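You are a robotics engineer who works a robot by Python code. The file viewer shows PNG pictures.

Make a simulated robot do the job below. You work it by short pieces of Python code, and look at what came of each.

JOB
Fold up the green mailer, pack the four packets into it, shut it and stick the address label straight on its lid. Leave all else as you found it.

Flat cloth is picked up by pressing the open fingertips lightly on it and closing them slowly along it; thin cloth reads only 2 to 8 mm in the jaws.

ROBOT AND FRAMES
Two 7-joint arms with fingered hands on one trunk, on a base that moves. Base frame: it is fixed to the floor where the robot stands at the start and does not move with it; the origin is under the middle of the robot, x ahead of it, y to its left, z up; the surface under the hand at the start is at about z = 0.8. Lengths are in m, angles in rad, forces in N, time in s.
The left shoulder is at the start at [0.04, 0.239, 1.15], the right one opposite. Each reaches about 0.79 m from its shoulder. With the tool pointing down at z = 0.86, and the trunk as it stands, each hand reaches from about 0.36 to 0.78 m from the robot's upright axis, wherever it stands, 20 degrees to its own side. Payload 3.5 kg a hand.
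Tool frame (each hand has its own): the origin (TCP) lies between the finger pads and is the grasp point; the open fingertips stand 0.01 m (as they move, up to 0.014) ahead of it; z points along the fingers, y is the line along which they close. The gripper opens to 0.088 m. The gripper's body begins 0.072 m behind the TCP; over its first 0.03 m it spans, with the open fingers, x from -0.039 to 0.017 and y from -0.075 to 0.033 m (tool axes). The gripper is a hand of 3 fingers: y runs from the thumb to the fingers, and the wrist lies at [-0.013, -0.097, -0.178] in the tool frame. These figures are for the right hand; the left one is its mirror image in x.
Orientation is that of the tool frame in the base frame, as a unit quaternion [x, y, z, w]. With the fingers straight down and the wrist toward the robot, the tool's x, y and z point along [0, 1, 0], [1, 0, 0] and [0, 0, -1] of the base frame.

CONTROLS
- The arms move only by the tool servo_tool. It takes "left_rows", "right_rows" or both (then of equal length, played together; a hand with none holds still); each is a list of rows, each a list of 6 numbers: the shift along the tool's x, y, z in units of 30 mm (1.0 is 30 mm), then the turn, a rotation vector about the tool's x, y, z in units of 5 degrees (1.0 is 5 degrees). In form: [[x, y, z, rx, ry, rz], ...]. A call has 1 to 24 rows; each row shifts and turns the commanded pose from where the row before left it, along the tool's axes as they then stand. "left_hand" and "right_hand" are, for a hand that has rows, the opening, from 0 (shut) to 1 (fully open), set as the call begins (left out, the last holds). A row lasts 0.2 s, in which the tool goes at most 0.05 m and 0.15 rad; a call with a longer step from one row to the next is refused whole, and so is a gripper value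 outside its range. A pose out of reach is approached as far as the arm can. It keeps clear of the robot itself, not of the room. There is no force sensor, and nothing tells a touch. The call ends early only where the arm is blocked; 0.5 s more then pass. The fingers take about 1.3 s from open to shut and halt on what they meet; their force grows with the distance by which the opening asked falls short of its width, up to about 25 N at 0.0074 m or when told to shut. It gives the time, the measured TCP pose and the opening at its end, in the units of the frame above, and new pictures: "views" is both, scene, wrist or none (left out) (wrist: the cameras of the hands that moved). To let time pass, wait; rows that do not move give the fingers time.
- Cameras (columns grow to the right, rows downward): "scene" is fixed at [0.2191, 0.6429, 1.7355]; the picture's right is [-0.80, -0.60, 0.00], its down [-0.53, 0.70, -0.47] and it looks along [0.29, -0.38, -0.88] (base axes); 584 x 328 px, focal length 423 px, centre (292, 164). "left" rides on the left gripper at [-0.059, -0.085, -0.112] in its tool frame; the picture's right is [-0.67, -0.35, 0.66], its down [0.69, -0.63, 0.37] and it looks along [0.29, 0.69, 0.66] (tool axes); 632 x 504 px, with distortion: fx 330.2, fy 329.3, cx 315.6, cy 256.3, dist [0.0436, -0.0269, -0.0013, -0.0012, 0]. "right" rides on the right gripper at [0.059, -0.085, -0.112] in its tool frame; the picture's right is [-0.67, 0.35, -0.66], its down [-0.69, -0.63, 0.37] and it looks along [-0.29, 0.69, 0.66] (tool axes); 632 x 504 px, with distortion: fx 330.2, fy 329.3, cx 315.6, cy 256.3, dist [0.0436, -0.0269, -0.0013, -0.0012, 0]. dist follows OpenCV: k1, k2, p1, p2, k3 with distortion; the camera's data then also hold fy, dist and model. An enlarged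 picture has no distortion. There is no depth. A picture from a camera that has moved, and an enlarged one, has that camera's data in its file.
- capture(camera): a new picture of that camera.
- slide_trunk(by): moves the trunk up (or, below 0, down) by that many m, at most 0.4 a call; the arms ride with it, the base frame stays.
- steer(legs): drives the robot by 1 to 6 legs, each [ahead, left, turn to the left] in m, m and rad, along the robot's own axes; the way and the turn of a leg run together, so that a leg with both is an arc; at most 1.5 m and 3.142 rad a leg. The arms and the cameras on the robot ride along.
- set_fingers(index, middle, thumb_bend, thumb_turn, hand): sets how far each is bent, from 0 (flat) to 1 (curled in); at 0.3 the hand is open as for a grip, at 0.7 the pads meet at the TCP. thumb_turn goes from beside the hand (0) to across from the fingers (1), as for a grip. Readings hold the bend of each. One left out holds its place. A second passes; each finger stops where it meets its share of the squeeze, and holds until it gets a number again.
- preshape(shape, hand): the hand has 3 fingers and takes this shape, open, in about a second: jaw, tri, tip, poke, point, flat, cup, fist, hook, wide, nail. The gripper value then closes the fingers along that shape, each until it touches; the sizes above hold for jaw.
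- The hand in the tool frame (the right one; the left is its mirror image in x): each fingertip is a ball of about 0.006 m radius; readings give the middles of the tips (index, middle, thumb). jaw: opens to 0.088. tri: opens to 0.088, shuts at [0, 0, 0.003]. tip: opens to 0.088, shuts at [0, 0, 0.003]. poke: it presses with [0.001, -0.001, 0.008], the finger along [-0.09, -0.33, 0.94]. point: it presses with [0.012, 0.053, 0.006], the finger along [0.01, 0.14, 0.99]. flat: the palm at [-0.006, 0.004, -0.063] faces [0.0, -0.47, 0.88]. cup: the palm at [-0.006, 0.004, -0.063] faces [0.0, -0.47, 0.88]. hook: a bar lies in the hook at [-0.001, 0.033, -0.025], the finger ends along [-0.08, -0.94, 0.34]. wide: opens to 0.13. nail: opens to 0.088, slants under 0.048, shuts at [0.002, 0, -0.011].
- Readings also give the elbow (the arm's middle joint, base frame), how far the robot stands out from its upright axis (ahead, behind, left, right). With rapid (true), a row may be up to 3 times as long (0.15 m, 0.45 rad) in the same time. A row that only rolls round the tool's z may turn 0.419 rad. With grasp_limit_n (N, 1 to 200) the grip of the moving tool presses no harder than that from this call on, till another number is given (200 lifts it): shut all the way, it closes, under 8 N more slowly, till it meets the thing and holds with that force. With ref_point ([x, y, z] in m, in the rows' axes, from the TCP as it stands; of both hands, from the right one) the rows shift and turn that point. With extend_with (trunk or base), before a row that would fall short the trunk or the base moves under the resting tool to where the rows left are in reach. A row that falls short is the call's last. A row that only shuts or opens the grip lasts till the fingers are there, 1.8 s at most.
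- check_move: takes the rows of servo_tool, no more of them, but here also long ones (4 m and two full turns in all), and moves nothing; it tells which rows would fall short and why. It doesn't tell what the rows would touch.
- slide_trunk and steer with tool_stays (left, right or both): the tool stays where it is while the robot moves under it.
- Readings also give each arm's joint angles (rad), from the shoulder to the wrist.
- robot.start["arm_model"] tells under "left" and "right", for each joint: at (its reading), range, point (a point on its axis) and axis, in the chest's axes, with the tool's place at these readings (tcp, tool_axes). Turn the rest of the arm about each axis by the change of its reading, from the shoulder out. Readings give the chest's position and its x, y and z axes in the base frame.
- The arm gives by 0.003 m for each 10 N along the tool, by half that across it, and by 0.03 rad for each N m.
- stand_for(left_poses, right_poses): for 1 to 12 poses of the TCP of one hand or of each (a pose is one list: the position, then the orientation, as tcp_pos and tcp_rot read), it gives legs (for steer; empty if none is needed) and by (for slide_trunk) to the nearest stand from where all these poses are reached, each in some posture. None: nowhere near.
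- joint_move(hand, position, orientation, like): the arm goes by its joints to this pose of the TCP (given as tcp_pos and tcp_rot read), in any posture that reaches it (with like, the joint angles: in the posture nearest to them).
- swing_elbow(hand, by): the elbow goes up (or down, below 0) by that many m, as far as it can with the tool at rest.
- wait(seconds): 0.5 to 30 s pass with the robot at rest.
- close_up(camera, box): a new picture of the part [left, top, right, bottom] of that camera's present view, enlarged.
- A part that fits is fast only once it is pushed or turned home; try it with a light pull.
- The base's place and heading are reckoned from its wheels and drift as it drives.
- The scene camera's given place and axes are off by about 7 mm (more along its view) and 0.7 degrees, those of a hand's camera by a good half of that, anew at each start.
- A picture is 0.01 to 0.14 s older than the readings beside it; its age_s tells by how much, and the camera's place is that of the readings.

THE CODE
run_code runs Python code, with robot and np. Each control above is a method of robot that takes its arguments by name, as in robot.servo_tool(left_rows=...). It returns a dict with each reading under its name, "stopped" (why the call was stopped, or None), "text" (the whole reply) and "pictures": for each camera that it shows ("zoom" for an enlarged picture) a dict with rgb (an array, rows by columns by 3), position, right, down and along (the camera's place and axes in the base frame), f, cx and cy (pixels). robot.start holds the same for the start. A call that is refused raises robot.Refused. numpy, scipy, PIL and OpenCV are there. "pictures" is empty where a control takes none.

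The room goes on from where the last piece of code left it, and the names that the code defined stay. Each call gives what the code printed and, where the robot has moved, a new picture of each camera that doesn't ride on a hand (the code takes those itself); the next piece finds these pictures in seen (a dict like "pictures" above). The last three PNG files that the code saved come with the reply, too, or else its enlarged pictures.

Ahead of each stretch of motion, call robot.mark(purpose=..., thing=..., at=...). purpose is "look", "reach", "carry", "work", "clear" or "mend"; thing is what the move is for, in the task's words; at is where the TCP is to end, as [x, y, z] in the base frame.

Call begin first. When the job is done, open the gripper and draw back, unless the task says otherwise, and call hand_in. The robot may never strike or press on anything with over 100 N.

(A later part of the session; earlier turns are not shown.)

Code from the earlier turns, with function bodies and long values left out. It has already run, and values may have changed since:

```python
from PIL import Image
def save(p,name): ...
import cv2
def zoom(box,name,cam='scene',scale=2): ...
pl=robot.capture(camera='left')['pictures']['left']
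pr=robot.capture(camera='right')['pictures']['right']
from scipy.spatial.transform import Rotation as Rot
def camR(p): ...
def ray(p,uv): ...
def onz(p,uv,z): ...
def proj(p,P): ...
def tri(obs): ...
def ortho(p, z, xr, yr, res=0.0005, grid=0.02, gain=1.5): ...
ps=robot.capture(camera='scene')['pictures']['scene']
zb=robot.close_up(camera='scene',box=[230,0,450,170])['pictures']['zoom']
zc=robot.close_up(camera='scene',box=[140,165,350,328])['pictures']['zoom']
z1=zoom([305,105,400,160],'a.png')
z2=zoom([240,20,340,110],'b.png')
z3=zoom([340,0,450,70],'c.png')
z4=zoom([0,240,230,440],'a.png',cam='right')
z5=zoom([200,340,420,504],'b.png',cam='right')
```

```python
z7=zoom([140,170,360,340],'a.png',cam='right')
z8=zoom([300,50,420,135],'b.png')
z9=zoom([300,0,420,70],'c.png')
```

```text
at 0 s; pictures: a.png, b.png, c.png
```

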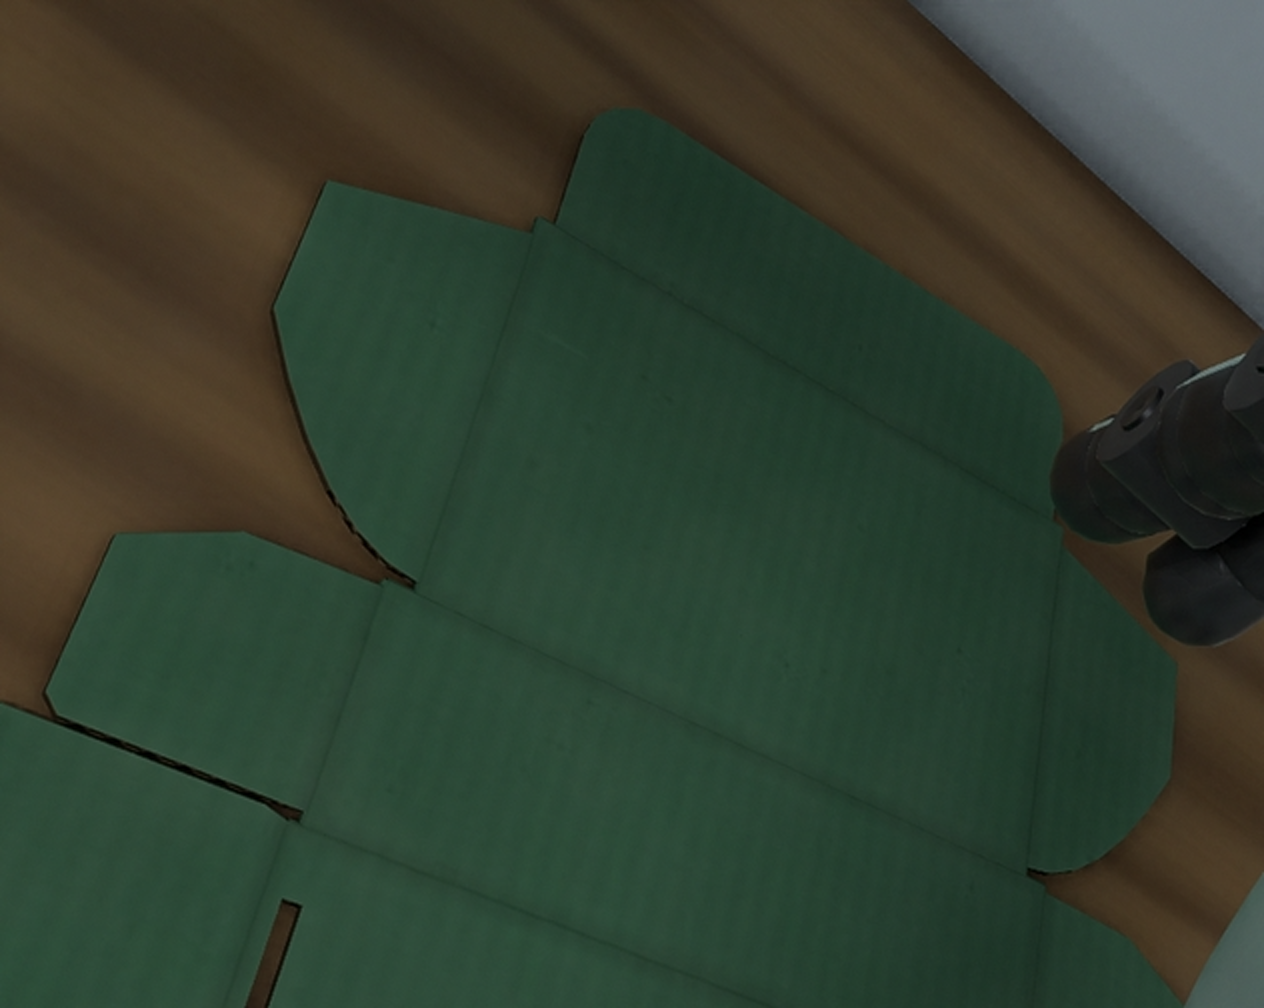

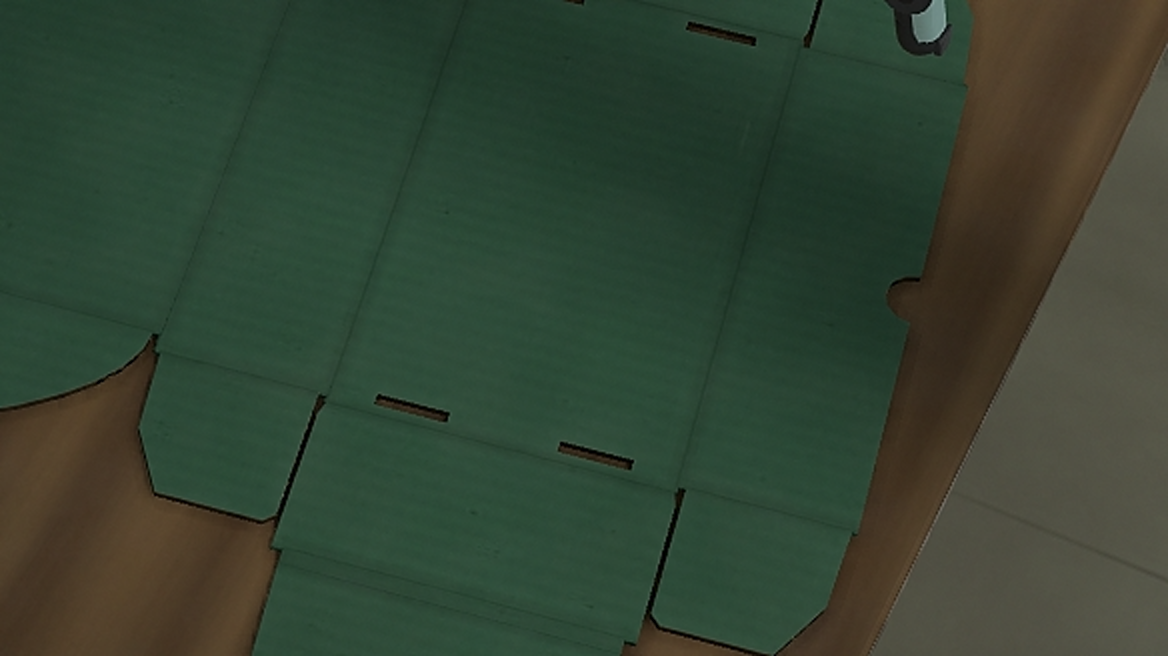

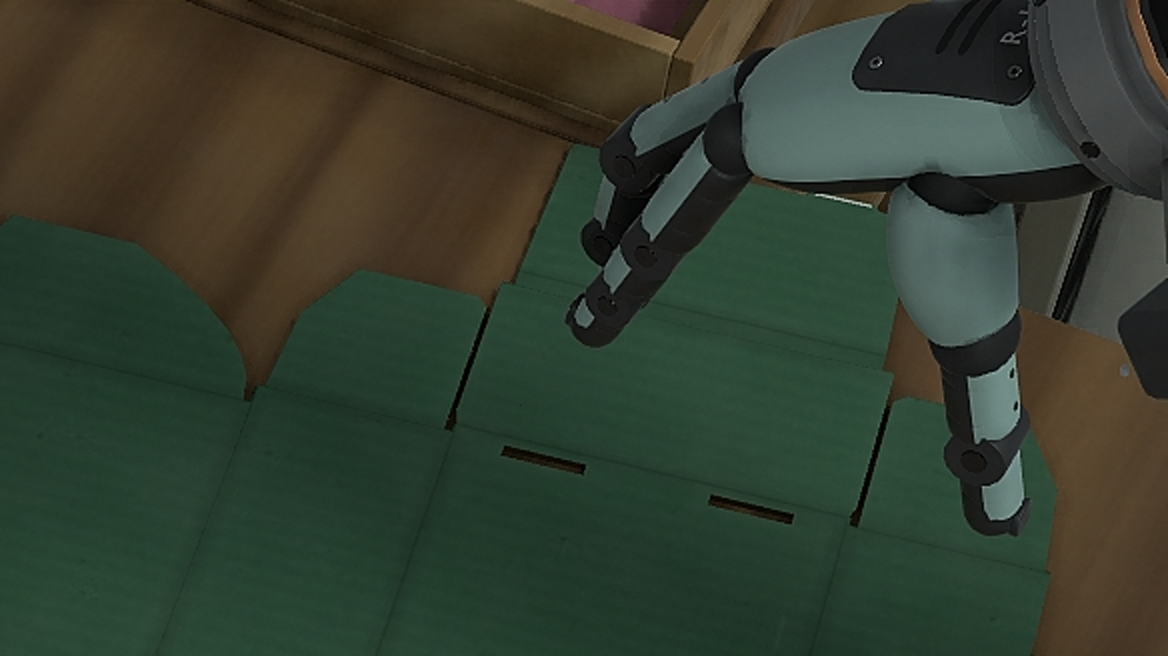

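```python
from scipy.optimize import least_squares
def h2(u,v): return ((u-0.5)/2,(v-0.5)/2)
obs={
'FL':[(z1,822,101),(z4,818,917),(z8,681,490)],
'BL':[(z4,1012,353),(z8,325,398),(z7,296,819)],
'FR':[(z3,526,523),(z5,632,682)],
'BR':[(z3,122,428),(z5,684,140)],
's1':[(z1,638,27),(z4,925,707)],'s2':[(z1,750,56),(z4,882,833)],'s3':[(z1,748,70),(z4,863,829)],'s4':[(z1,633,41),(z4,906,703)],
't1':[(z8,379,395),(z4,1019,428)],'t2':[(z8,449,412),(z4,983,531)],'t3':[(z8,447,421),(z4,965,527)],'t4':[(z8,375,404),(z4,1002,423)],
'inLfar':[(z1,134,444),(z4,399,149)],'inLnear':[(z1,650,585),(z4,42,721)],
'outLfar':[(z1,191,188),(z4,744,247)],'outLnear':[(z1,754,339),(z4,463,852)],
'earFL1':[(z1,777,293),(z4,533,879)],'earFL2':[(z1,790,313),(z4,499,898)],
'dustL1':[(z2,406,582),(z7,328,181)],'dustL2':[(z2,513,609),(z7,274,309)],
'lidFL':[(z2,390,455),(z7,538,217)],'tuckL':[(z2,393,445),(z7,556,224)],
'dustR1':[(z2,652,22),(z7,1177,662)],'dustR2':[(z2,749,44),(z7,1170,778)],
'lidBR':[(z2,835,165),(z7,1028,873)],'lidBL':[(z2,690,535),(z7,417,586)],
'earBL1':[(z8,139,427),(z7,245,532)],'earBL2':[(z8,155,492),(z7,114,535)],'earBL3':[(z8,262,520),(z7,46,692)],
'notchR':[(z8,920,279),(z5,216,982)],'notchL':[(z8,909,323),(z5,118,974)],
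'outRnear':[(z3,566,373),(z5,828,718)],'earFR1':[(z3,566,403),(z5,790,718)],
'tblFR':[(z3,1007,424)],
}
del obs['tblFR']
def adj(p,d):
    q=dict(p); R=Rot.from_rotvec(d[3:]).as_matrix()
    q['position']=np.array(p['position'])+d[:3]
    for k in('right','down','along'): q[k]=R@np.array(p[k])
    return q
def isscene(p): return abs(p['position'][2]-1.7355)<1e-3
names=list(obs); X0=np.array([tri([(p,h2(u,v)) for p,u,v in obs[n]])[0] for n in names])
flat=[names.index(n) for n in ['FL','BL','FR','BR','s1','s2','s3','s4','t1','t2','t3','t4']]
def res(x):
    ds,dr=x[:6],x[6:12]; zt=x[12]; X=x[13:].reshape(-1,3); r=[]
    for n,P in zip(names,X):
        for p,u,v in obs[n]:
            q=adj(p,ds if isscene(p) else dr); r+=list((proj(q,P)-h2(u,v))/1.0)
    r+=list(ds[:3]/0.005)+list(ds[3:]/0.008)+list(dr[:3]/0.003)+list(dr[3:]/0.005)
    r+=list((X[flat,2]-zt)/0.0003)
    return np.array(r)
s=least_squares(res,np.r_[np.zeros(12),0.79,X0.ravel()],loss='soft_l1')
print(s.x[:13].round(4), np.abs(s.fun).max())
X=s.x[13:].reshape(-1,3); P=dict(zip(names,X))
c=(P['FL']+P['FR']+P['BL']+P['BR'])/4; lft=(P['FL']+P['BL']-P['FR']-P['BR']); yaw=np.arctan2(-lft[0],lft[1]); print(c,np.degrees(yaw))
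Rb=Rot.from_euler('z',yaw).as_matrix()
for n in names: print(n,((P[n]-c)@Rb*1000).round(1))
dS0=s.x[:6].copy(); dR0=s.x[6:12].copy()
```

```text
[-1.900e-03 -3.800e-03  3.200e-03 -7.400e-03  5.800e-03 -9.000e-04
  7.000e-04  1.200e-03 -1.000e-03 -4.000e-04 -2.300e-03 -1.100e-03
  8.137e-01] 1.089355477579602
[ 0.53043567 -0.0974921   0.81371226] 19.346943126300157
FL [-63.4 106.6   0. ]
BL [ 63.4 106.9  -0. ]
FR [ -64.1 -107.3    0. ]
BR [  64.1 -106.3   -0. ]
s1 [-19.7  99.6  -0. ]
s2 [-45.6  99.7  -0. ]
s3 [-45.8 103.7   0. ]
s4 [-19.8 103.8  -0. ]
t1 [46.1 99.5 -0. ]
t2 [20.4 99.7  0. ]
t3 [ 20.  103.9   0. ]
t4 [ 46.  103.8  -0. ]
inLfar [ 57.5 239.5  -1.7]
inLnear [-56.4 239.9  -0.4]
outLfar [ 64.1 172.4  -0.9]
outLnear [-63.5 172.5  -0.8]
earFL1 [-65.7 159.6  -0.4]
earFL2 [-69.6 163.6  -0.7]
dustL1 [222.6 151.4  -1.8]
dustL2 [180.5 151.3  -1.7]
lidFL [247.8  97.7  -1.2]
tuckL [248.5  92.6  -0.9]
dustR1 [ 220.1 -148.8    2.6]
dustR2 [ 178.4 -149.7    2.1]
lidBR [126.5 -96.8   1.4]
lidBL [128.6  97.3  -1.8]
earBL1 [122.1 138.7  -0.8]
earBL2 [108.5 163.4  -1. ]
earBL3 [ 70.2 163.1  -1.2]
notchR [-126.2  -12.6   -2.4]
notchL [-126.     9.4   -1.1]
outRnear [ -63.8 -171.7    1.2]
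earFR1 [ -66.2 -148.6   11.3]
at 0 s; pictures: none, as the robot has not moved
```

```python
import time
z10=zoom([340,230,632,504],'a.png',cam='right')
z11=zoom([250,110,400,250],'b.png',cam='left')
z12=zoom([160,222,250,298],'c.png')
```

```text
at 0 s; pictures: a.png, b.png, c.png
```

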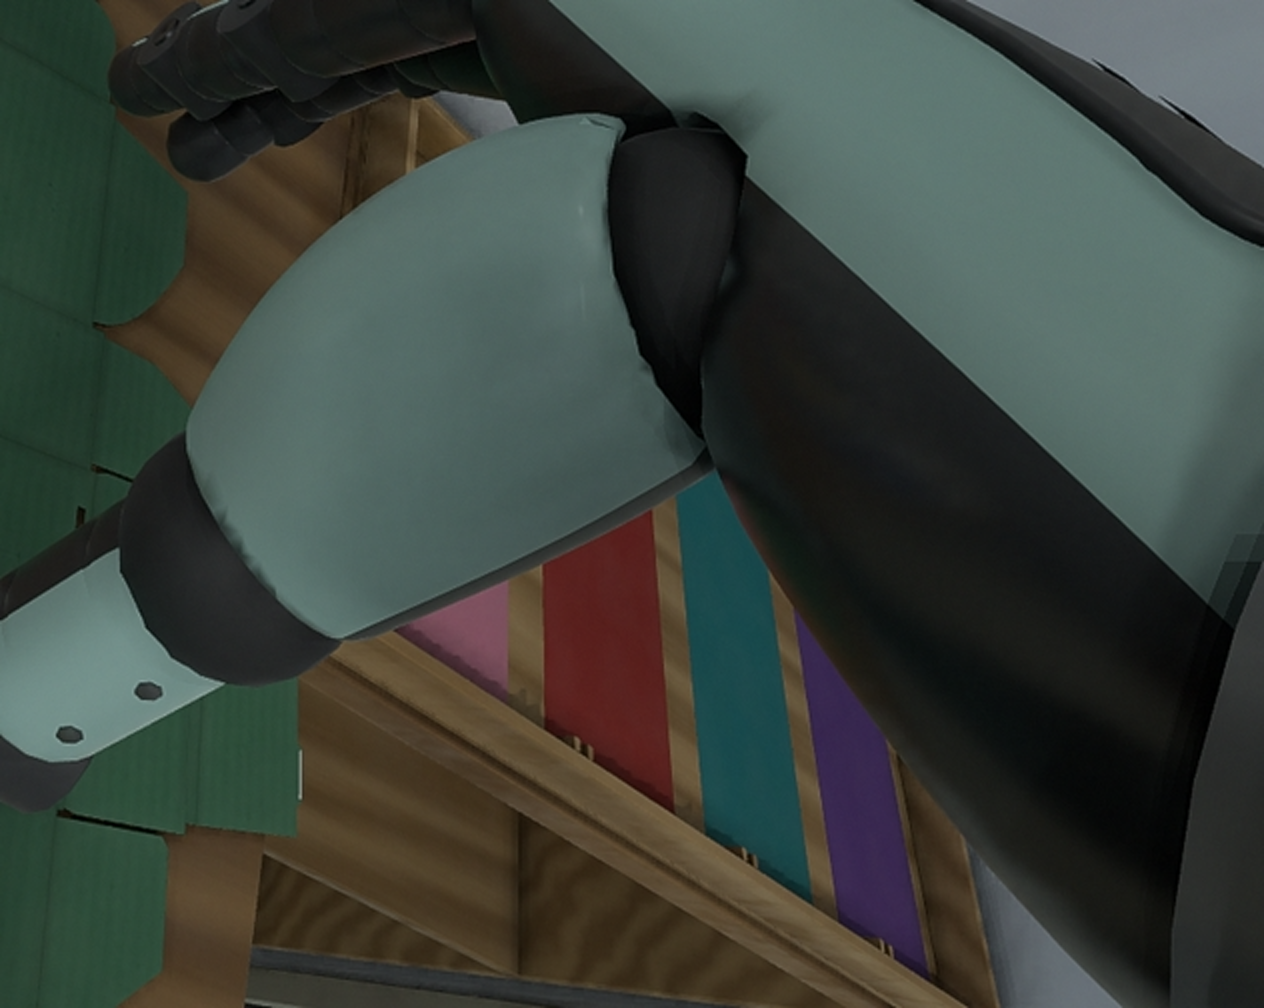

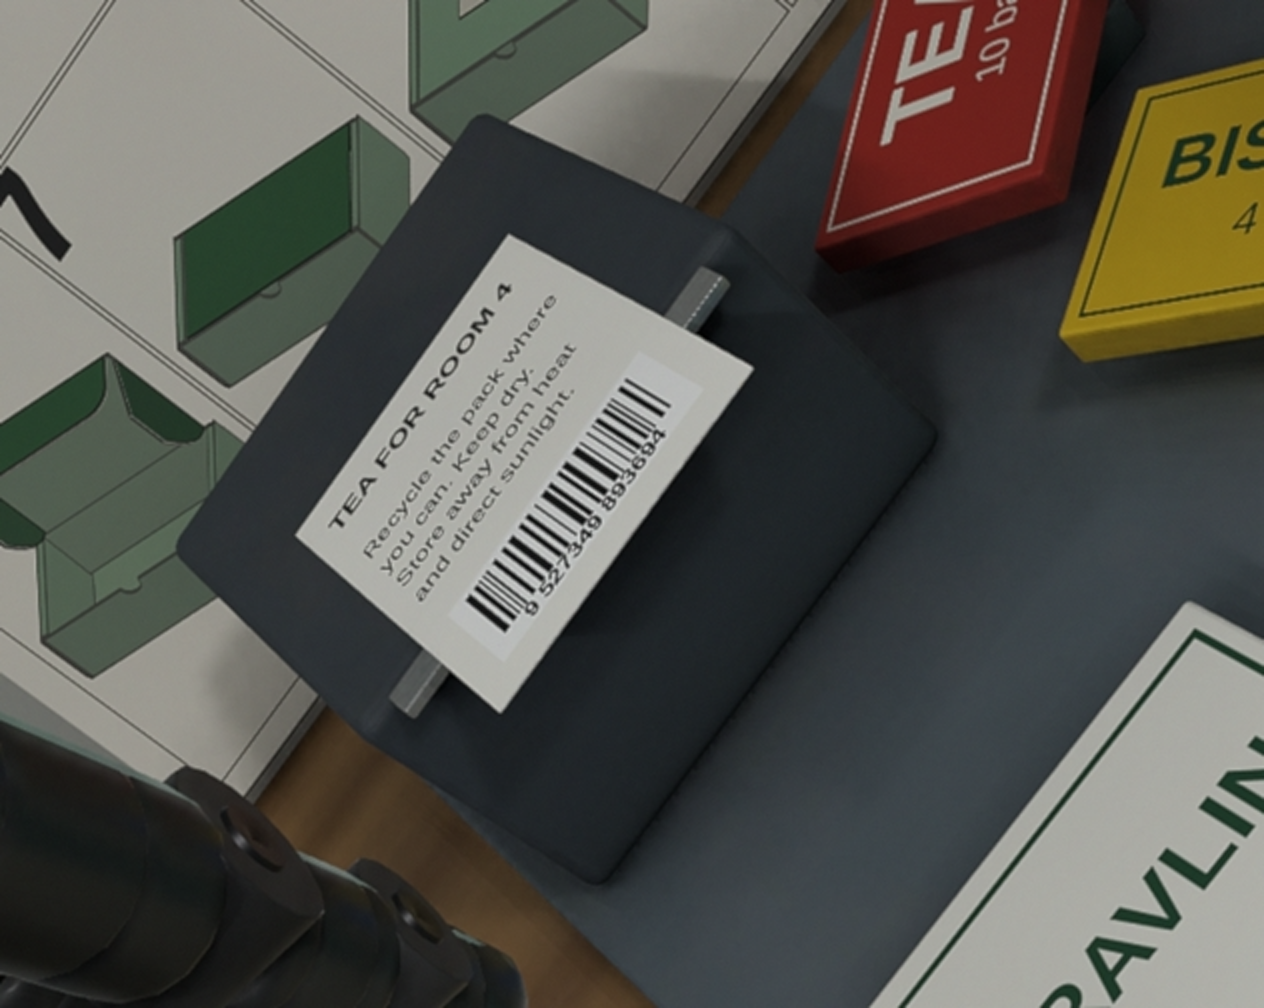

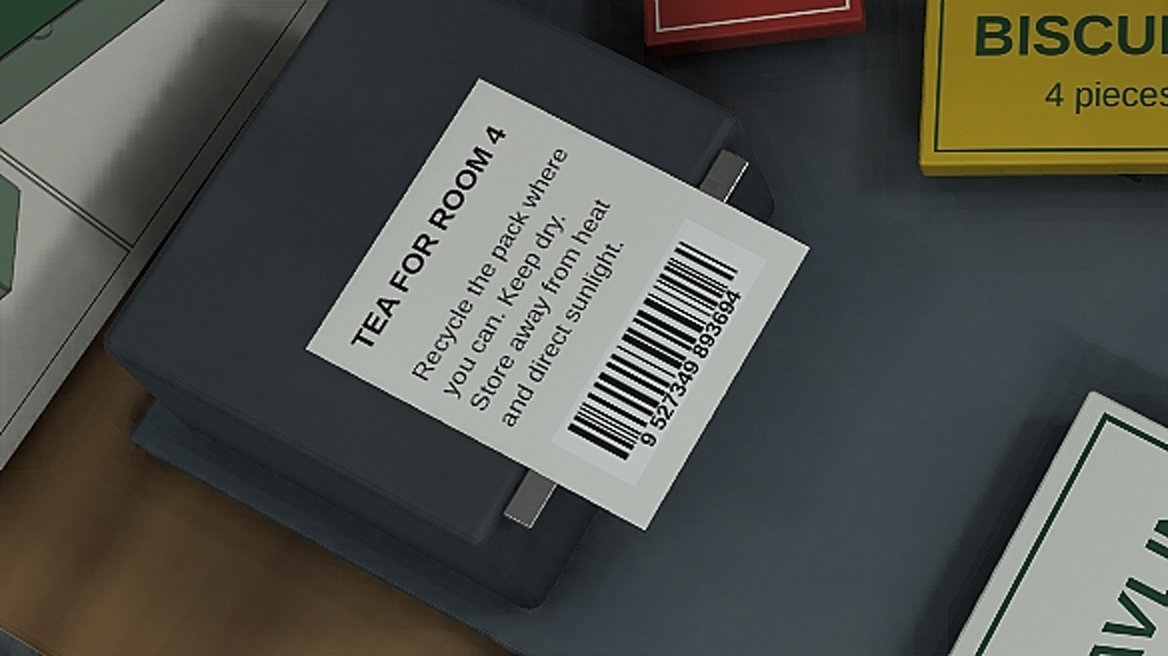

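```python
np.set_printoptions(precision=4,suppress=True,linewidth=160)
last=robot.start
CMD={h:(np.array(last[h+'_tcp_pos'],float),Rot.from_quat(last[h+'_tcp_rot'])) for h in('left','right')}
R0=Rot.from_matrix(np.array([[0,1,0],[1,0,0],[0,0,-1.]]).T)
def ori(yaw=0,pitch=0,roll=0):
    # yaw: heading of tool y; pitch>0: tool z swings toward the heading; roll>0: tool z swings to the left of the heading
    return Rot.from_euler('z',yaw,degrees=True)*Rot.from_euler('y',-pitch,degrees=True)*Rot.from_euler('x',roll,degrees=True)*R0
def meas(h,r=None):
    r=r or last; return np.array(r[h+'_tcp_pos'],float),Rot.from_quat(r[h+'_tcp_rot'])
def tips(h,r=None):
    r=r or last; p,R=meas(h,r); return p+R.apply(np.array(r[h+'_fingertips']))
def dense(start,wps,step=0.03,ang=0.12):
    out=[]; p,R=start
    for w in wps:
        q,S=np.array(w[0],float),w[1]; st=w[2] if len(w)>2 else step
        rv=(R.inv()*S).as_rotvec(); n=max(1,int(np.ceil(max(np.linalg.norm(q-p)/st,np.linalg.norm(rv)/ang)-1e-6)))
        for i in range(1,n+1): out.append((p+(q-p)*i/n,R*Rot.from_rotvec(rv*i/n)))
        p,R=q,S
    return out
def torows(start,poses):
    p,R=start; rows=[]
    for q,S in poses:
        rows.append([float(v) for v in np.r_[R.inv().apply(q-p)/0.03,(R.inv()*S).as_rotvec()/np.radians(5)]]); p,R=q,S
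    return rows
def rep(hs=('left','right')):
    for h in hs:
        p,R=meas(h); print(h,'tcp',p,'err mm',((p-CMD[h][0])*1000).round(1),'ang',np.degrees((R*CMD[h][1].inv()).as_rotvec()).round(1),'w',last[h+'_gripper_width'],'bend',last[h+'_bend'])
def go(left=None,right=None,lh=None,rh=None,step=0.03,ang=0.12,quiet=False,**kw):
    global last
    D={}
    if left is not None: D['left']=dense(CMD['left'],left,step,ang)
    if right is not None: D['right']=dense(CMD['right'],right,step,ang)
    n=max(len(v) for v in D.values())
    for h in D: D[h]+= [D[h][-1]]*(n-len(D[h]))
    for i in range(0,n,24):
        a=dict(kw)
        for h in D: a[h+'_rows']=torows(CMD[h],D[h][i:i+24])
        if i==0:
            if lh is not None: a['left_hand']=lh
            if rh is not None: a['right_hand']=rh
        last=robot.servo_tool(**a)
        for h in D: CMD[h]=D[h][min(i+24,n)-1]
        if last['stopped']:
            print('STOPPED',last['stopped']); print(last['text']); rep(D); return False
    if not quiet: rep(D)
    return True
def chk(h,wps,start=None):
    r=robot.check_move(**{h+'_rows':torows(CMD[h],[(np.array(w[0],float),w[1]) for w in wps])}); 
    print(r['text'][:900]); return r
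print(ori(0,20,0).as_matrix()[:,2],ori(0,0,20).as_matrix()[:,2])
r=chk('right',[((0.52,-0.13,0.9),ori(89)),((0.52,-0.13,0.81),ori(89)),((0.50,-0.06,0.81),ori(73))])
r=chk('left',[((0.35,0.3,0.95),ori(0)),((0.39,0.06,0.86),ori(0,15)),((0.39,0.06,0.81),ori(0,15)),((0.47,0.06,0.86),ori(0,0))])
print(r.keys())
```

```text
[ 0.342   0.     -0.9397] [ 0.      0.342  -0.9397]
every row is in reach
right fingertips at the last pose, as now bent (base frame): [[0.51, -0.014, 0.809], [0.524, -0.017, 0.808], [0.486, -0.11, 0.81]]
left hand would fall short: row 1, 2, 3, 4 (row 1: joint 1, 4 at its end (1 is at the shoulder); short by 0.118 m and 0.017 rad; another posture of the arm reaches the last pose; with extend_with the robot looks for a place from which the rows are in reach)
left fingertips at the last pose, as now bent (base frame): [[0.52, 0.054, 0.859], [0.521, 0.068, 0.858], [0.421, 0.059, 0.859]]
dict_keys(['stopped', 'text', 'left hand would fall short', 'left fingertips at the last pose, as now bent (base frame)', 'pictures'])
at 0 s; pictures: scene
```

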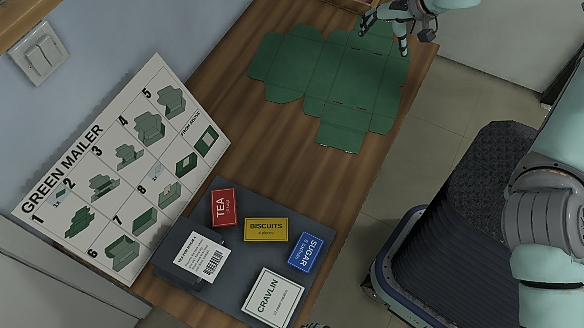

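```python
AM=robot.start['arm_model']
def chest(r=None):
    r=r or last; return np.array(r['chest position'],float),np.array(r['chest axes'],float).T
def rodr(a,t):
    K=np.array([[0,-a[2],a[1]],[a[2],0,-a[0]],[-a[1],a[0],0]]); return np.eye(3)+np.sin(t)*K+(1-np.cos(t))*K@K
_A={h:dict(at=np.array(AM[h]['at']),pt=np.array(AM[h]['point']),ax=np.array(AM[h]['axis'])/np.linalg.norm(AM[h]['axis'],axis=1)[:,None],rg=np.array(AM[h]['range']),tcp=np.array(AM[h]['tcp']),R=Rot.from_matrix(np.array(AM[h]['tool_axes']).T).as_matrix()) for h in AM}
def fk(h,q,ch=None):
    m=_A[h]; t,R=ch or chest(); t=t.copy(); R=R.copy(); pts=[];axs=[]
    for i in range(7):
        pts.append(R@m['pt'][i]+t); axs.append(R@m['ax'][i])
        Ri=rodr(m['ax'][i],q[i]-m['at'][i]); t=t+R@(m['pt'][i]-Ri@m['pt'][i]); R=R@Ri
    return R@m['tcp']+t,R@m['R'],np.array(pts),np.array(axs)
def ik(h,p,R,q0,ch=None,it=60,center=0.0):
    q=np.array(q0,float); rg=_A[h]['rg']; Rm=R.as_matrix(); mid=rg.mean(1); half=(rg[:,1]-rg[:,0])/2
    for k in range(it):
        t,S,pts,axs=fk(h,q,ch); e=np.r_[p-t,0.3*Rot.from_matrix(Rm@S.T).as_rotvec()]
        if np.linalg.norm(e)<2e-4 and (center==0 or k>12): break
        J=np.r_[np.cross(axs,t-pts).T,0.3*axs.T]; act=np.ones(7)
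        for _ in range(3):
            Ja=J*act; Ji=Ja.T@np.linalg.inv(Ja@Ja.T+2e-5*np.eye(6)); dq=Ji@e
            if center and k<it-15: dq+=act*((np.eye(7)-Ji@Ja)@(-center*((q-mid)/half)**5))
            bad=((q+dq<rg[:,0])|(q+dq>rg[:,1]))&((q<=rg[:,0]+1e-6)|(q>=rg[:,1]-1e-6))&(act>0)
            if not bad.any(): break
            act[bad]=0
        dq*=min(1,0.3/max(1e-9,np.abs(dq).max())); q=np.clip(q+dq,rg[:,0],rg[:,1])
    t,S,pts,axs=fk(h,q,ch); e=np.r_[p-t,0.3*Rot.from_matrix(Rm@S.T).as_rotvec()]
    return q,np.linalg.norm(e),pts
def margin(h,q): rg=_A[h]['rg']; return np.minimum(q-rg[:,0],rg[:,1]-q)
def sols(h,p,R,n=40,ch=None,show=True):
    rs=np.random.RandomState(0); rg=_A[h]['rg']; out=[]
    for i in range(n):
        q,e,pts=ik(h,np.array(p),R,rs.uniform(rg[:,0],rg[:,1]),ch,it=70,center=0.3)
        if e<1e-3 and not any(np.abs(q-o[0]).max()<0.35 for o in out): out.append((q,pts[3],margin(h,q).min()))
    out.sort(key=lambda o:-o[2])
    if show:
        for o in out[:6]: print('  ',o[0].round(2),'elbow',o[1].round(2),'margin %.2f'%o[2])
    return out
for h in('left','right'):
    t,S,pts,axs=fk(h,last[h+'_joint angles']); print(t,pts[3]); print(pts, np.linalg.norm(np.diff(pts,axis=0),axis=1))
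    print('tool frame pts',(pts[4:]-t)@S, axs[6]@S)
for p,R in [((0.35,0.3,0.95),ori(0)),((0.39,0.06,0.81),ori(0,15)),((0.39,0.06,0.81),ori(-30,15)),((0.5,0.2,0.81),ori(-90,20)),((0.5,0.05,0.85),ori(-90,0)),((0.68,0.12,0.81),ori(0,-15)),((0.4,0.45,0.81),ori(0,0))]:
    print(p); sols('left',p,R)
```

```text
[0.1944 0.5601 1.0292] [-0.1208  0.4735  1.0482]
[[ 0.0519  0.1721  1.1433]
 [ 0.04    0.2381  1.1493]
 [-0.0132  0.3027  1.1152]
 [-0.1208  0.4735  1.0482]
 [-0.0554  0.5241  1.0968]
 [ 0.0973  0.5722  1.207 ]
 [ 0.1305  0.5724  1.1631]] [0.0674 0.0904 0.2127 0.096  0.1944 0.0551]
tool frame pts [[-0.0357 -0.2498 -0.068 ]
 [ 0.0127 -0.0969 -0.1779]
 [ 0.0127 -0.0638 -0.1339]] [-0.0001 -0.6019 -0.7987]
[0.4459 0.0213 1.1018] [ 0.3257 -0.2734  1.3304]
[[ 0.0518 -0.174   1.1433]
 [ 0.0719 -0.232   1.1711]
 [ 0.1454 -0.2527  1.2193]
 [ 0.3257 -0.2734  1.3304]
 [ 0.3503 -0.1809  1.3237]
 [ 0.3491  0.0084  1.2797]
 [ 0.3823  0.0085  1.2358]] [0.0674 0.0903 0.2128 0.0959 0.1944 0.055 ]
tool frame pts [[-0.202  -0.0958 -0.2221]
 [-0.0127 -0.0969 -0.1779]
 [-0.0127 -0.0638 -0.134 ]] [0.     0.6018 0.7987]
(0.35, 0.3, 0.95)
(0.39, 0.06, 0.81)
   [ 0.15  0.18 -0.75  2.2   0.02 -1.72  1.27] elbow [0.08 0.27 0.84] margin 0.31
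   [ 0.46  0.46 -1.01  2.22  0.31 -1.98  1.81] elbow [0.17 0.34 0.88] margin 0.30
   [-0.07 -0.11 -0.59  2.19 -0.18 -1.45  0.83] elbow [0.01 0.19 0.85] margin 0.29
   [ 0.57  0.52 -1.11  2.22  2.18  2.04 -2.54] elbow [0.2  0.35 0.9 ] margin 0.29
   [ 1.17  0.64 -1.66  2.23  2.46  2.15 -1.95] elbow [0.33 0.34 1.03] margin 0.29
   [ 2.08  0.08 -2.45  2.2   1.03 -1.6  -2.76] elbow [0.35 0.11 1.22] margin 0.11
(0.39, 0.06, 0.81)
   [ 0.    0.08 -0.42  2.24  0.49 -1.4   0.31] elbow [0.04 0.25 0.84] margin 0.27
   [ 0.31  0.58 -0.77  2.26  0.44 -1.33  0.97] elbow [0.13 0.38 0.89] margin 0.25
   [ 1.18  0.9  -1.69  2.28  0.31 -1.33  2.01] elbow [0.3  0.41 1.06] margin 0.23
   [ 1.28  0.88 -1.8   2.28  2.69  1.33 -1.78] elbow [0.32 0.4  1.08] margin 0.17
   [ 0.9   0.89 -1.4   2.28  2.75  1.31 -2.16] elbow [0.26 0.42 1.01] margin 0.11
   [-0.06 -0.07 -0.35  2.24  2.83  1.41  2.48] elbow [0.02 0.21 0.84] margin 0.04
(0.5, 0.2, 0.81)
   [ 1.21  1.07 -1.57  1.31 -0.57  1.04  0.98] elbow [0.29 0.44 1.1 ] margin 1.00
   [ 0.62  0.35  0.16  1.28  2.05 -2.18 -0.65] elbow [0.23 0.32 0.91] margin 0.69
   [ 0.63  0.65 -0.27  1.29  2.23 -1.72 -0.87] elbow [0.23 0.39 0.95] margin 0.63
   [ 1.43  1.04 -1.95  1.3  -0.2   1.01  0.75] elbow [0.31 0.42 1.14] margin 0.61
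   [ 1.59 -0.07  2.26  1.3   1.16  2.54 -0.49] elbow [0.36 0.15 1.08] margin 0.30
   [ 1.54  0.99 -2.17  1.3  -2.57 -1.04 -1.98] elbow [0.32 0.41 1.15] margin 0.30
(0.5, 0.05, 0.85)
   [ 0.9   0.48 -0.57  1.5   1.78 -1.68 -0.28] elbow [0.29 0.32 0.97] margin 0.88
   [ 1.39  0.81 -1.43  1.52  2.17 -0.9  -0.57] elbow [0.34 0.36 1.11] margin 0.69
   [ 1.7   0.78 -1.9   1.52 -0.84  0.61  1.88] elbow [0.36 0.33 1.18] margin 0.66
   [ 0.8   0.23 -0.26  1.49  1.67 -2.03 -0.23] elbow [0.27 0.27 0.93] margin 0.63
   [ 1.95  0.63 -2.31  1.51  0.03  0.52  1.29] elbow [0.36 0.28 1.24] margin 0.25
   [ 0.79 -0.19  0.23  1.49  2.56  2.55  0.87] elbow [0.25 0.16 0.92] margin 0.21
(0.68, 0.12, 0.81)
   [ 1.52  0.28 -1.66  0.39  1.97 -1.05  0.74] elbow [0.37 0.21 1.09] margin 0.35
   [ 1.42  0.26 -1.09  0.38  1.46 -1.18  0.76] elbow [0.36 0.21 1.07] margin 0.35
   [ 1.35  0.19 -0.55  0.38  0.99 -1.29  0.72] elbow [0.36 0.2  1.06] margin 0.34
   [ 1.41 -0.06  1.02  0.38 -0.43 -1.26  0.4 ] elbow [0.35 0.16 1.06] margin 0.34
   [ 1.33  0.04  0.3   0.37  0.23 -1.33  0.56] elbow [0.35 0.18 1.05] margin 0.34
   [ 1.57 -0.08  1.95  0.38 -1.32 -1.07  0.26] elbow [0.36 0.15 1.08] margin 0.32
(0.4, 0.45, 0.81)
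   [-0.19  1.26 -0.    1.97  1.14 -0.91  0.71] elbow [0.03 0.53 1.05] margin 0.54
   [-0.03  0.58  0.42  1.98  1.2  -1.59  0.36] elbow [0.03 0.41 0.9 ] margin 0.53
   [ 0.27  0.13  0.8   2.    1.1  -2.02  0.09] elbow [0.11 0.29 0.85] margin 0.52
   [ 0.72  1.78 -1.33  2.01  0.56 -0.41  1.47] elbow [0.11 0.53 1.19] margin 0.50
   [ 1.4   1.76 -2.09  2.01  0.28 -0.37  1.77] elbow [0.14 0.53 1.21] margin 0.47
   [1.47 0.01 2.18 2.   2.01 1.92 0.61] elbow [0.36 0.19 1.06] margin 0.39
at 0 s; pictures: none, as the robot has not moved
```

```python
r=chk('right',[((0.53,-0.10,1.0),ori(50)),((0.545,-0.135,0.92),ori(90)),((0.545,-0.14,0.86),ori(109)),((0.545,-0.14,0.81),ori(109)),((0.53,-0.06,0.81),ori(91)),((0.53,-0.06,0.81),ori(91,0,-20))])
if 'every row' in r['text']:
    robot.mark(purpose='reach',thing='green mailer',at=[0.545,-0.14,0.81])
    V=[]
    for p,R in [((0.52,-0.09,1.0),ori(50)),((0.543,-0.133,0.92),ori(90)),((0.545,-0.14,0.855),ori(109))]:
        go(right=[(p,R)],step=0.035,ang=0.14)
        V.append((robot.capture(camera='right')['pictures']['right'],dict(last)))
    for i,(v,_) in enumerate(V): Image.fromarray(cv2.resize(v['rgb'],None,fx=2,fy=2,interpolation=cv2.INTER_CUBIC)).save('abc'[i]+'.png')
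    print(last['text'])
```

```text
right hand would fall short: row 1, 2, 3, 4, 5, 6 (row 1: joint 7 at its end (1 is at the shoulder); short by 0.007 m and 0.035 rad; another posture of the arm reaches the last pose; with extend_with the robot looks for a place from which the rows are in reach)
right fingertips at the last pose, as now bent (base frame): [[0.525, -0.013, 0.808], [0.539, -0.012, 0.811], [0.531, -0.112, 0.81]]
at 0 s; pictures: scene
```

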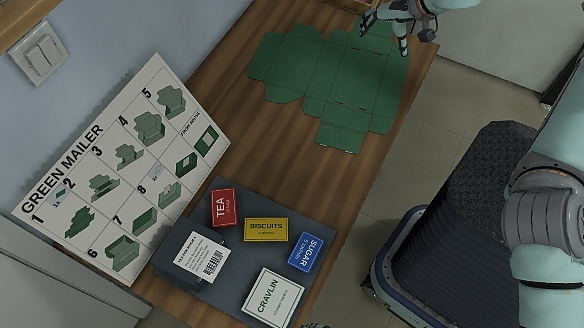

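```python
for p,R in [((0.545,-0.14,0.86),ori(109)),((0.53,-0.06,0.81),ori(91)),((0.53,-0.06,0.81),ori(91,0,-20)),((0.53,-0.06,0.81),ori(45,0,0)),((0.53,-0.06,0.81),ori(0,0,0)),((0.53,-0.25,0.81),ori(90,25,0))]:
    print(p); sols('right',p,R,n=60)
```

```text
(0.545, -0.14, 0.86)
   [ 1.43  0.8  -1.45  1.12 -1.26  1.39  1.22] elbow [ 0.35 -0.36  1.12] margin 1.08
   [ 1.12  0.64 -0.74  1.11 -2.03  1.82  1.19] elbow [ 0.33 -0.35  1.03] margin 0.83
   [ 1.07  0.58 -0.6   1.1   2.19 -1.93 -0.75] elbow [ 0.32 -0.34  1.02] margin 0.67
   [ 1.67  0.77 -1.93  1.12 -0.74  1.21  1.06] elbow [ 0.36 -0.34  1.17] margin 0.63
   [ 0.99  0.39 -0.24  1.1   2.04 -2.25 -0.61] elbow [ 0.32 -0.3   0.99] margin 0.61
   [ 1.22  0.73 -1.01  1.11  2.4  -1.63 -0.93] elbow [ 0.34 -0.36  1.07] margin 0.46
(0.53, -0.06, 0.81)
   [ 1.49  0.7  -1.69  1.27 -1.04  0.8   1.77] elbow [ 0.36 -0.33  1.12] margin 0.87
   [ 0.89  0.37 -0.48  1.26  1.72 -1.7  -0.49] elbow [ 0.29 -0.3   0.96] margin 0.77
   [ 0.98  0.5  -0.71  1.26 -2.17  1.49  1.74] elbow [ 0.31 -0.32  0.98] margin 0.69
   [ 1.26  0.68 -1.28  1.27  2.17 -1.05 -0.71] elbow [ 0.34 -0.34  1.06] margin 0.69
   [ 0.83  0.11 -0.1   1.25  1.51 -2.03 -0.48] elbow [ 0.27 -0.24  0.93] margin 0.51
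   [ 1.76  0.6  -2.19  1.27 -0.23  0.64  1.34] elbow [ 0.37 -0.29  1.18] margin 0.38
(0.53, -0.06, 0.81)
   [ 1.38  0.83 -1.58  1.59  1.66 -0.49 -0.58] elbow [ 0.34 -0.37  1.1 ] margin 0.92
   [ 0.75  0.47 -0.56  1.57  1.42 -1.36 -0.61] elbow [ 0.26 -0.33  0.94] margin 0.87
   [ 1.55  0.8  -1.84  1.59 -1.5   0.29  2.34] elbow [ 0.35 -0.36  1.14] margin 0.66
   [ 1.68  0.76 -2.03  1.59 -1.11  0.14  2.14] elbow [ 0.36 -0.33  1.17] margin 0.54
   [ 0.82  0.57 -0.7   1.58 -2.36  1.23  1.87] elbow [ 0.27 -0.35  0.96] margin 0.50
   [ 1.71  0.75 -2.07  1.59  2.27 -0.11 -1.09] elbow [ 0.36 -0.33  1.18] margin 0.50
(0.53, -0.06, 0.81)
   [ 1.24  0.79 -1.37  1.64  1.19 -0.83  0.74] elbow [ 0.33 -0.37  1.07] margin 0.87
   [ 1.5   0.8  -1.73  1.64 -2.31  0.58 -2.51] elbow [ 0.35 -0.36  1.13] margin 0.49
   [ 0.61  0.05 -0.16  1.61  0.93 -1.73  0.16] elbow [ 0.22 -0.23  0.89] margin 0.45
   [ 1.75  0.71 -2.09  1.64 -2.43  0.34 -2.02] elbow [ 0.36 -0.32  1.19] margin 0.43
   [ 1.88  0.62 -2.29  1.63  0.43 -0.23  1.85] elbow [ 0.37 -0.28  1.21] margin 0.27
   [ 0.62 -0.31  0.21  1.61  2.64  1.85  1.81] elbow [ 0.2  -0.14  0.9 ] margin 0.09
(0.53, -0.06, 0.81)
   [ 1.1   0.6  -1.18  1.7   0.95 -1.61  1.83] elbow [ 0.32 -0.34  1.02] margin 0.81
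   [ 0.73  0.29 -0.64  1.69  0.69 -1.82  1.42] elbow [ 0.25 -0.28  0.91] margin 0.69
   [ 0.55 -0.09 -0.26  1.68  0.32 -1.78  0.95] elbow [ 0.19 -0.19  0.88] margin 0.31
   [ 1.9   0.49 -2.22  1.7  -2.58  0.93 -1.24] elbow [ 0.37 -0.24  1.21] margin 0.28
   [ 0.75  0.32 -0.68  1.69  2.72  1.81 -2.82] elbow [ 0.26 -0.29  0.92] margin 0.14
   [ 1.64  0.63 -1.87  1.7  -2.74  1.2  -1.61] elbow [ 0.37 -0.3   1.15] margin 0.12
(0.53, -0.25, 0.81)
   [ 1.02  0.95 -1.18  0.94 -0.91  1.46  0.84] elbow [ 0.28 -0.43  1.05] margin 0.90
   [ 0.77  0.71 -0.35  0.93 -1.79  1.81  0.93] elbow [ 0.26 -0.4   0.98] margin 0.89
   [ 1.33  0.96 -1.9   0.94 -0.27  1.4   0.57] elbow [ 0.31 -0.41  1.1 ] margin 0.66
   [ 0.77  0.39  0.33  0.92  2.1  -2.33 -0.78] elbow [ 0.27 -0.33  0.94] margin 0.53
   [ 0.76  0.68 -0.28  0.92  2.44 -1.86 -1.04] elbow [ 0.26 -0.39  0.97] margin 0.42
   [ 1.38  0.94 -2.02  0.94 -2.5  -1.41 -1.82] elbow [ 0.32 -0.41  1.11] margin 0.36
at 0 s; pictures: none, as the robot has not moved
```

```python
def jmove(h,p,R,like):
    global last
    q,e,pts=ik(h,np.array(p,float),R,like,center=0.1); print('like',q.round(2),e,'elbow',pts[3])
    last=robot.joint_move(hand=h,position=[float(v) for v in p],orientation=[float(v) for v in R.as_quat()],like=[float(v) for v in q])
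    CMD[h]=(np.array(p,float),R); print(last['stopped'],last[h+'_joint angles'],last[h+'_elbow']); rep([h])
def cap(cam):
    p=robot.capture(camera=cam)['pictures'][cam]; return p
def show(p,name,scale=2,gain=1.3):
    Image.fromarray(np.clip(cv2.resize(p['rgb'],None,fx=scale,fy=scale,interpolation=cv2.INTER_CUBIC)*gain,0,255).astype(np.uint8)).save(name)
robot.mark(purpose='reach',thing='green mailer',at=[0.545,-0.14,0.81])
jmove('right',(0.53,-0.11,0.99),ori(75),[1.4,0.8,-1.3,1.5,1.9,-1.0,-0.3])
V=[(cap('right'),dict(last))]
show(V[0][0],'a.png')
r=chk('right',[((0.545,-0.14,0.86),ori(97)),((0.545,-0.14,0.81),ori(97)),((0.53,-0.06,0.81),ori(79)),((0.53,-0.06,0.81),ori(79,0,-20))])
print(last['text'])
```

```text
like [ 1.45  1.03 -1.14  1.63  2.19 -1.19 -0.15] 6.024981589339743e-06 elbow [ 0.3184 -0.414   1.1596]
None [1.45, 1.038, -1.138, 1.644, 2.183, -1.192, -0.14] [0.3171, -0.4152, 1.1581]
right tcp [ 0.5299 -0.1095  0.9893] err mm [-0.1  0.5 -0.7] ang [-0.2  0.1 -0.3] w 0.0876 bend [0.3, 0.3, 0.3, 0.97]
every row is in reach
right fingertips at the last pose, as now bent (base frame): [[0.535, -0.011, 0.806], [0.549, -0.013, 0.81], [0.521, -0.109, 0.809]]
t: 5.0
left_tcp_pos: [0.1946, 0.5637, 1.0278]
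left_tcp_rot: [0.707, 0.707, 0.0, -0.001]
left_gripper_width: 0.0877
left_shape: jaw
left_bend: [0.3, 0.3, 0.3, 0.97]
left_fingertips: [[-0.0053, 0.0494, 0.0017], [0.0094, 0.0502, 0.0026], [0.0005, -0.0501, 0.0015]]
left_joint angles: [-0.691, 0.883, 1.365, 2.089, 2.224, -1.878, 0.346]
left_elbow: [-0.1192, 0.4741, 1.045]
right_tcp_pos: [0.5299, -0.1095, 0.9893]
right_tcp_rot: [0.133, 0.991, -0.002, -0.001]
right_gripper_width: 0.0876
right_shape: jaw
right_bend: [0.3, 0.3, 0.3, 0.97]
right_fingertips: [[0.0056, 0.0499, 0.0016], [-0.0094, 0.0503, 0.0033], [-0.0006, -0.0499, 0.0013]]
right_joint angles: [1.45, 1.038, -1.138, 1.644, 2.183, -1.192, -0.14]
right_elbow: [0.3171, -0.4152, 1.1581]
trunk travel left (down, up): [-0.225, 0.23]
robot x, y, heading: [-0.0025, 0.0029, 0.002]
stands out: [0.57, 0.23, 0.63, 0.48]
chest position: [0.0155, 0.0009, 1.1469]
chest axes: [[0.9897, -0.0001, -0.1431], [0.0, 1.0, -0.0009], [0.1431, 0.0009, 0.9897]]
at 5 s; pictures: scene, a.png
```

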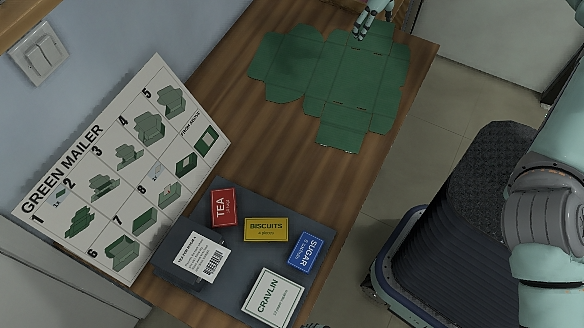

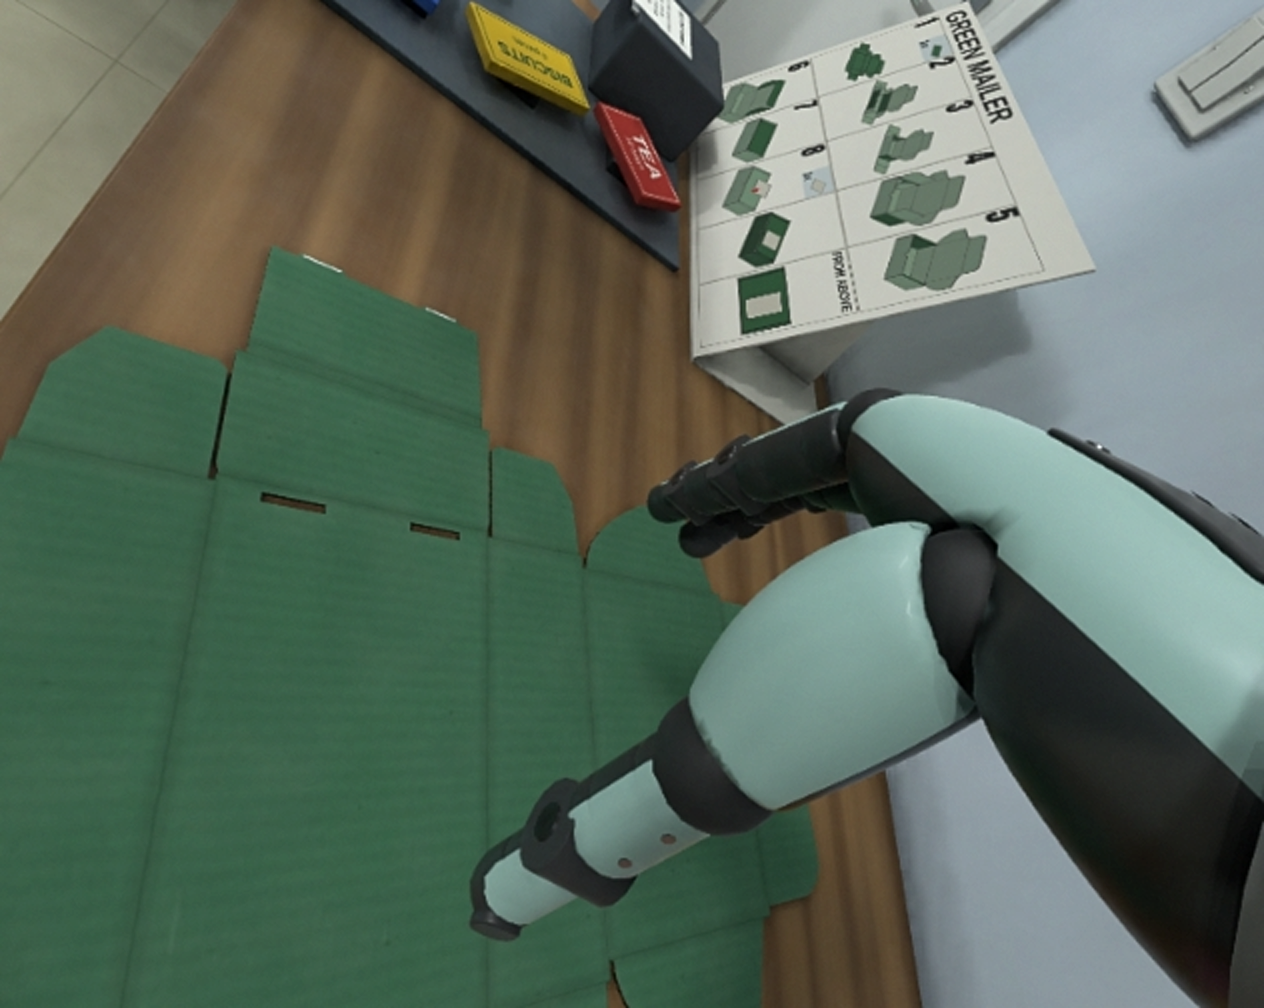

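```python
go(right=[((0.545,-0.14,0.865),ori(97))])
V.append((cap('right'),dict(last))); show(V[1][0],'a.png')
zs=zoom([335,0,440,60],'b.png')
```

```text
right tcp [ 0.5439 -0.1388  0.8635] err mm [-1.1  1.2 -1.5] ang [-0.1  0.2 -0.2] w 0.0876 bend [0.3, 0.3, 0.3, 0.97]
at 6 s; pictures: scene, a.png, b.png
```

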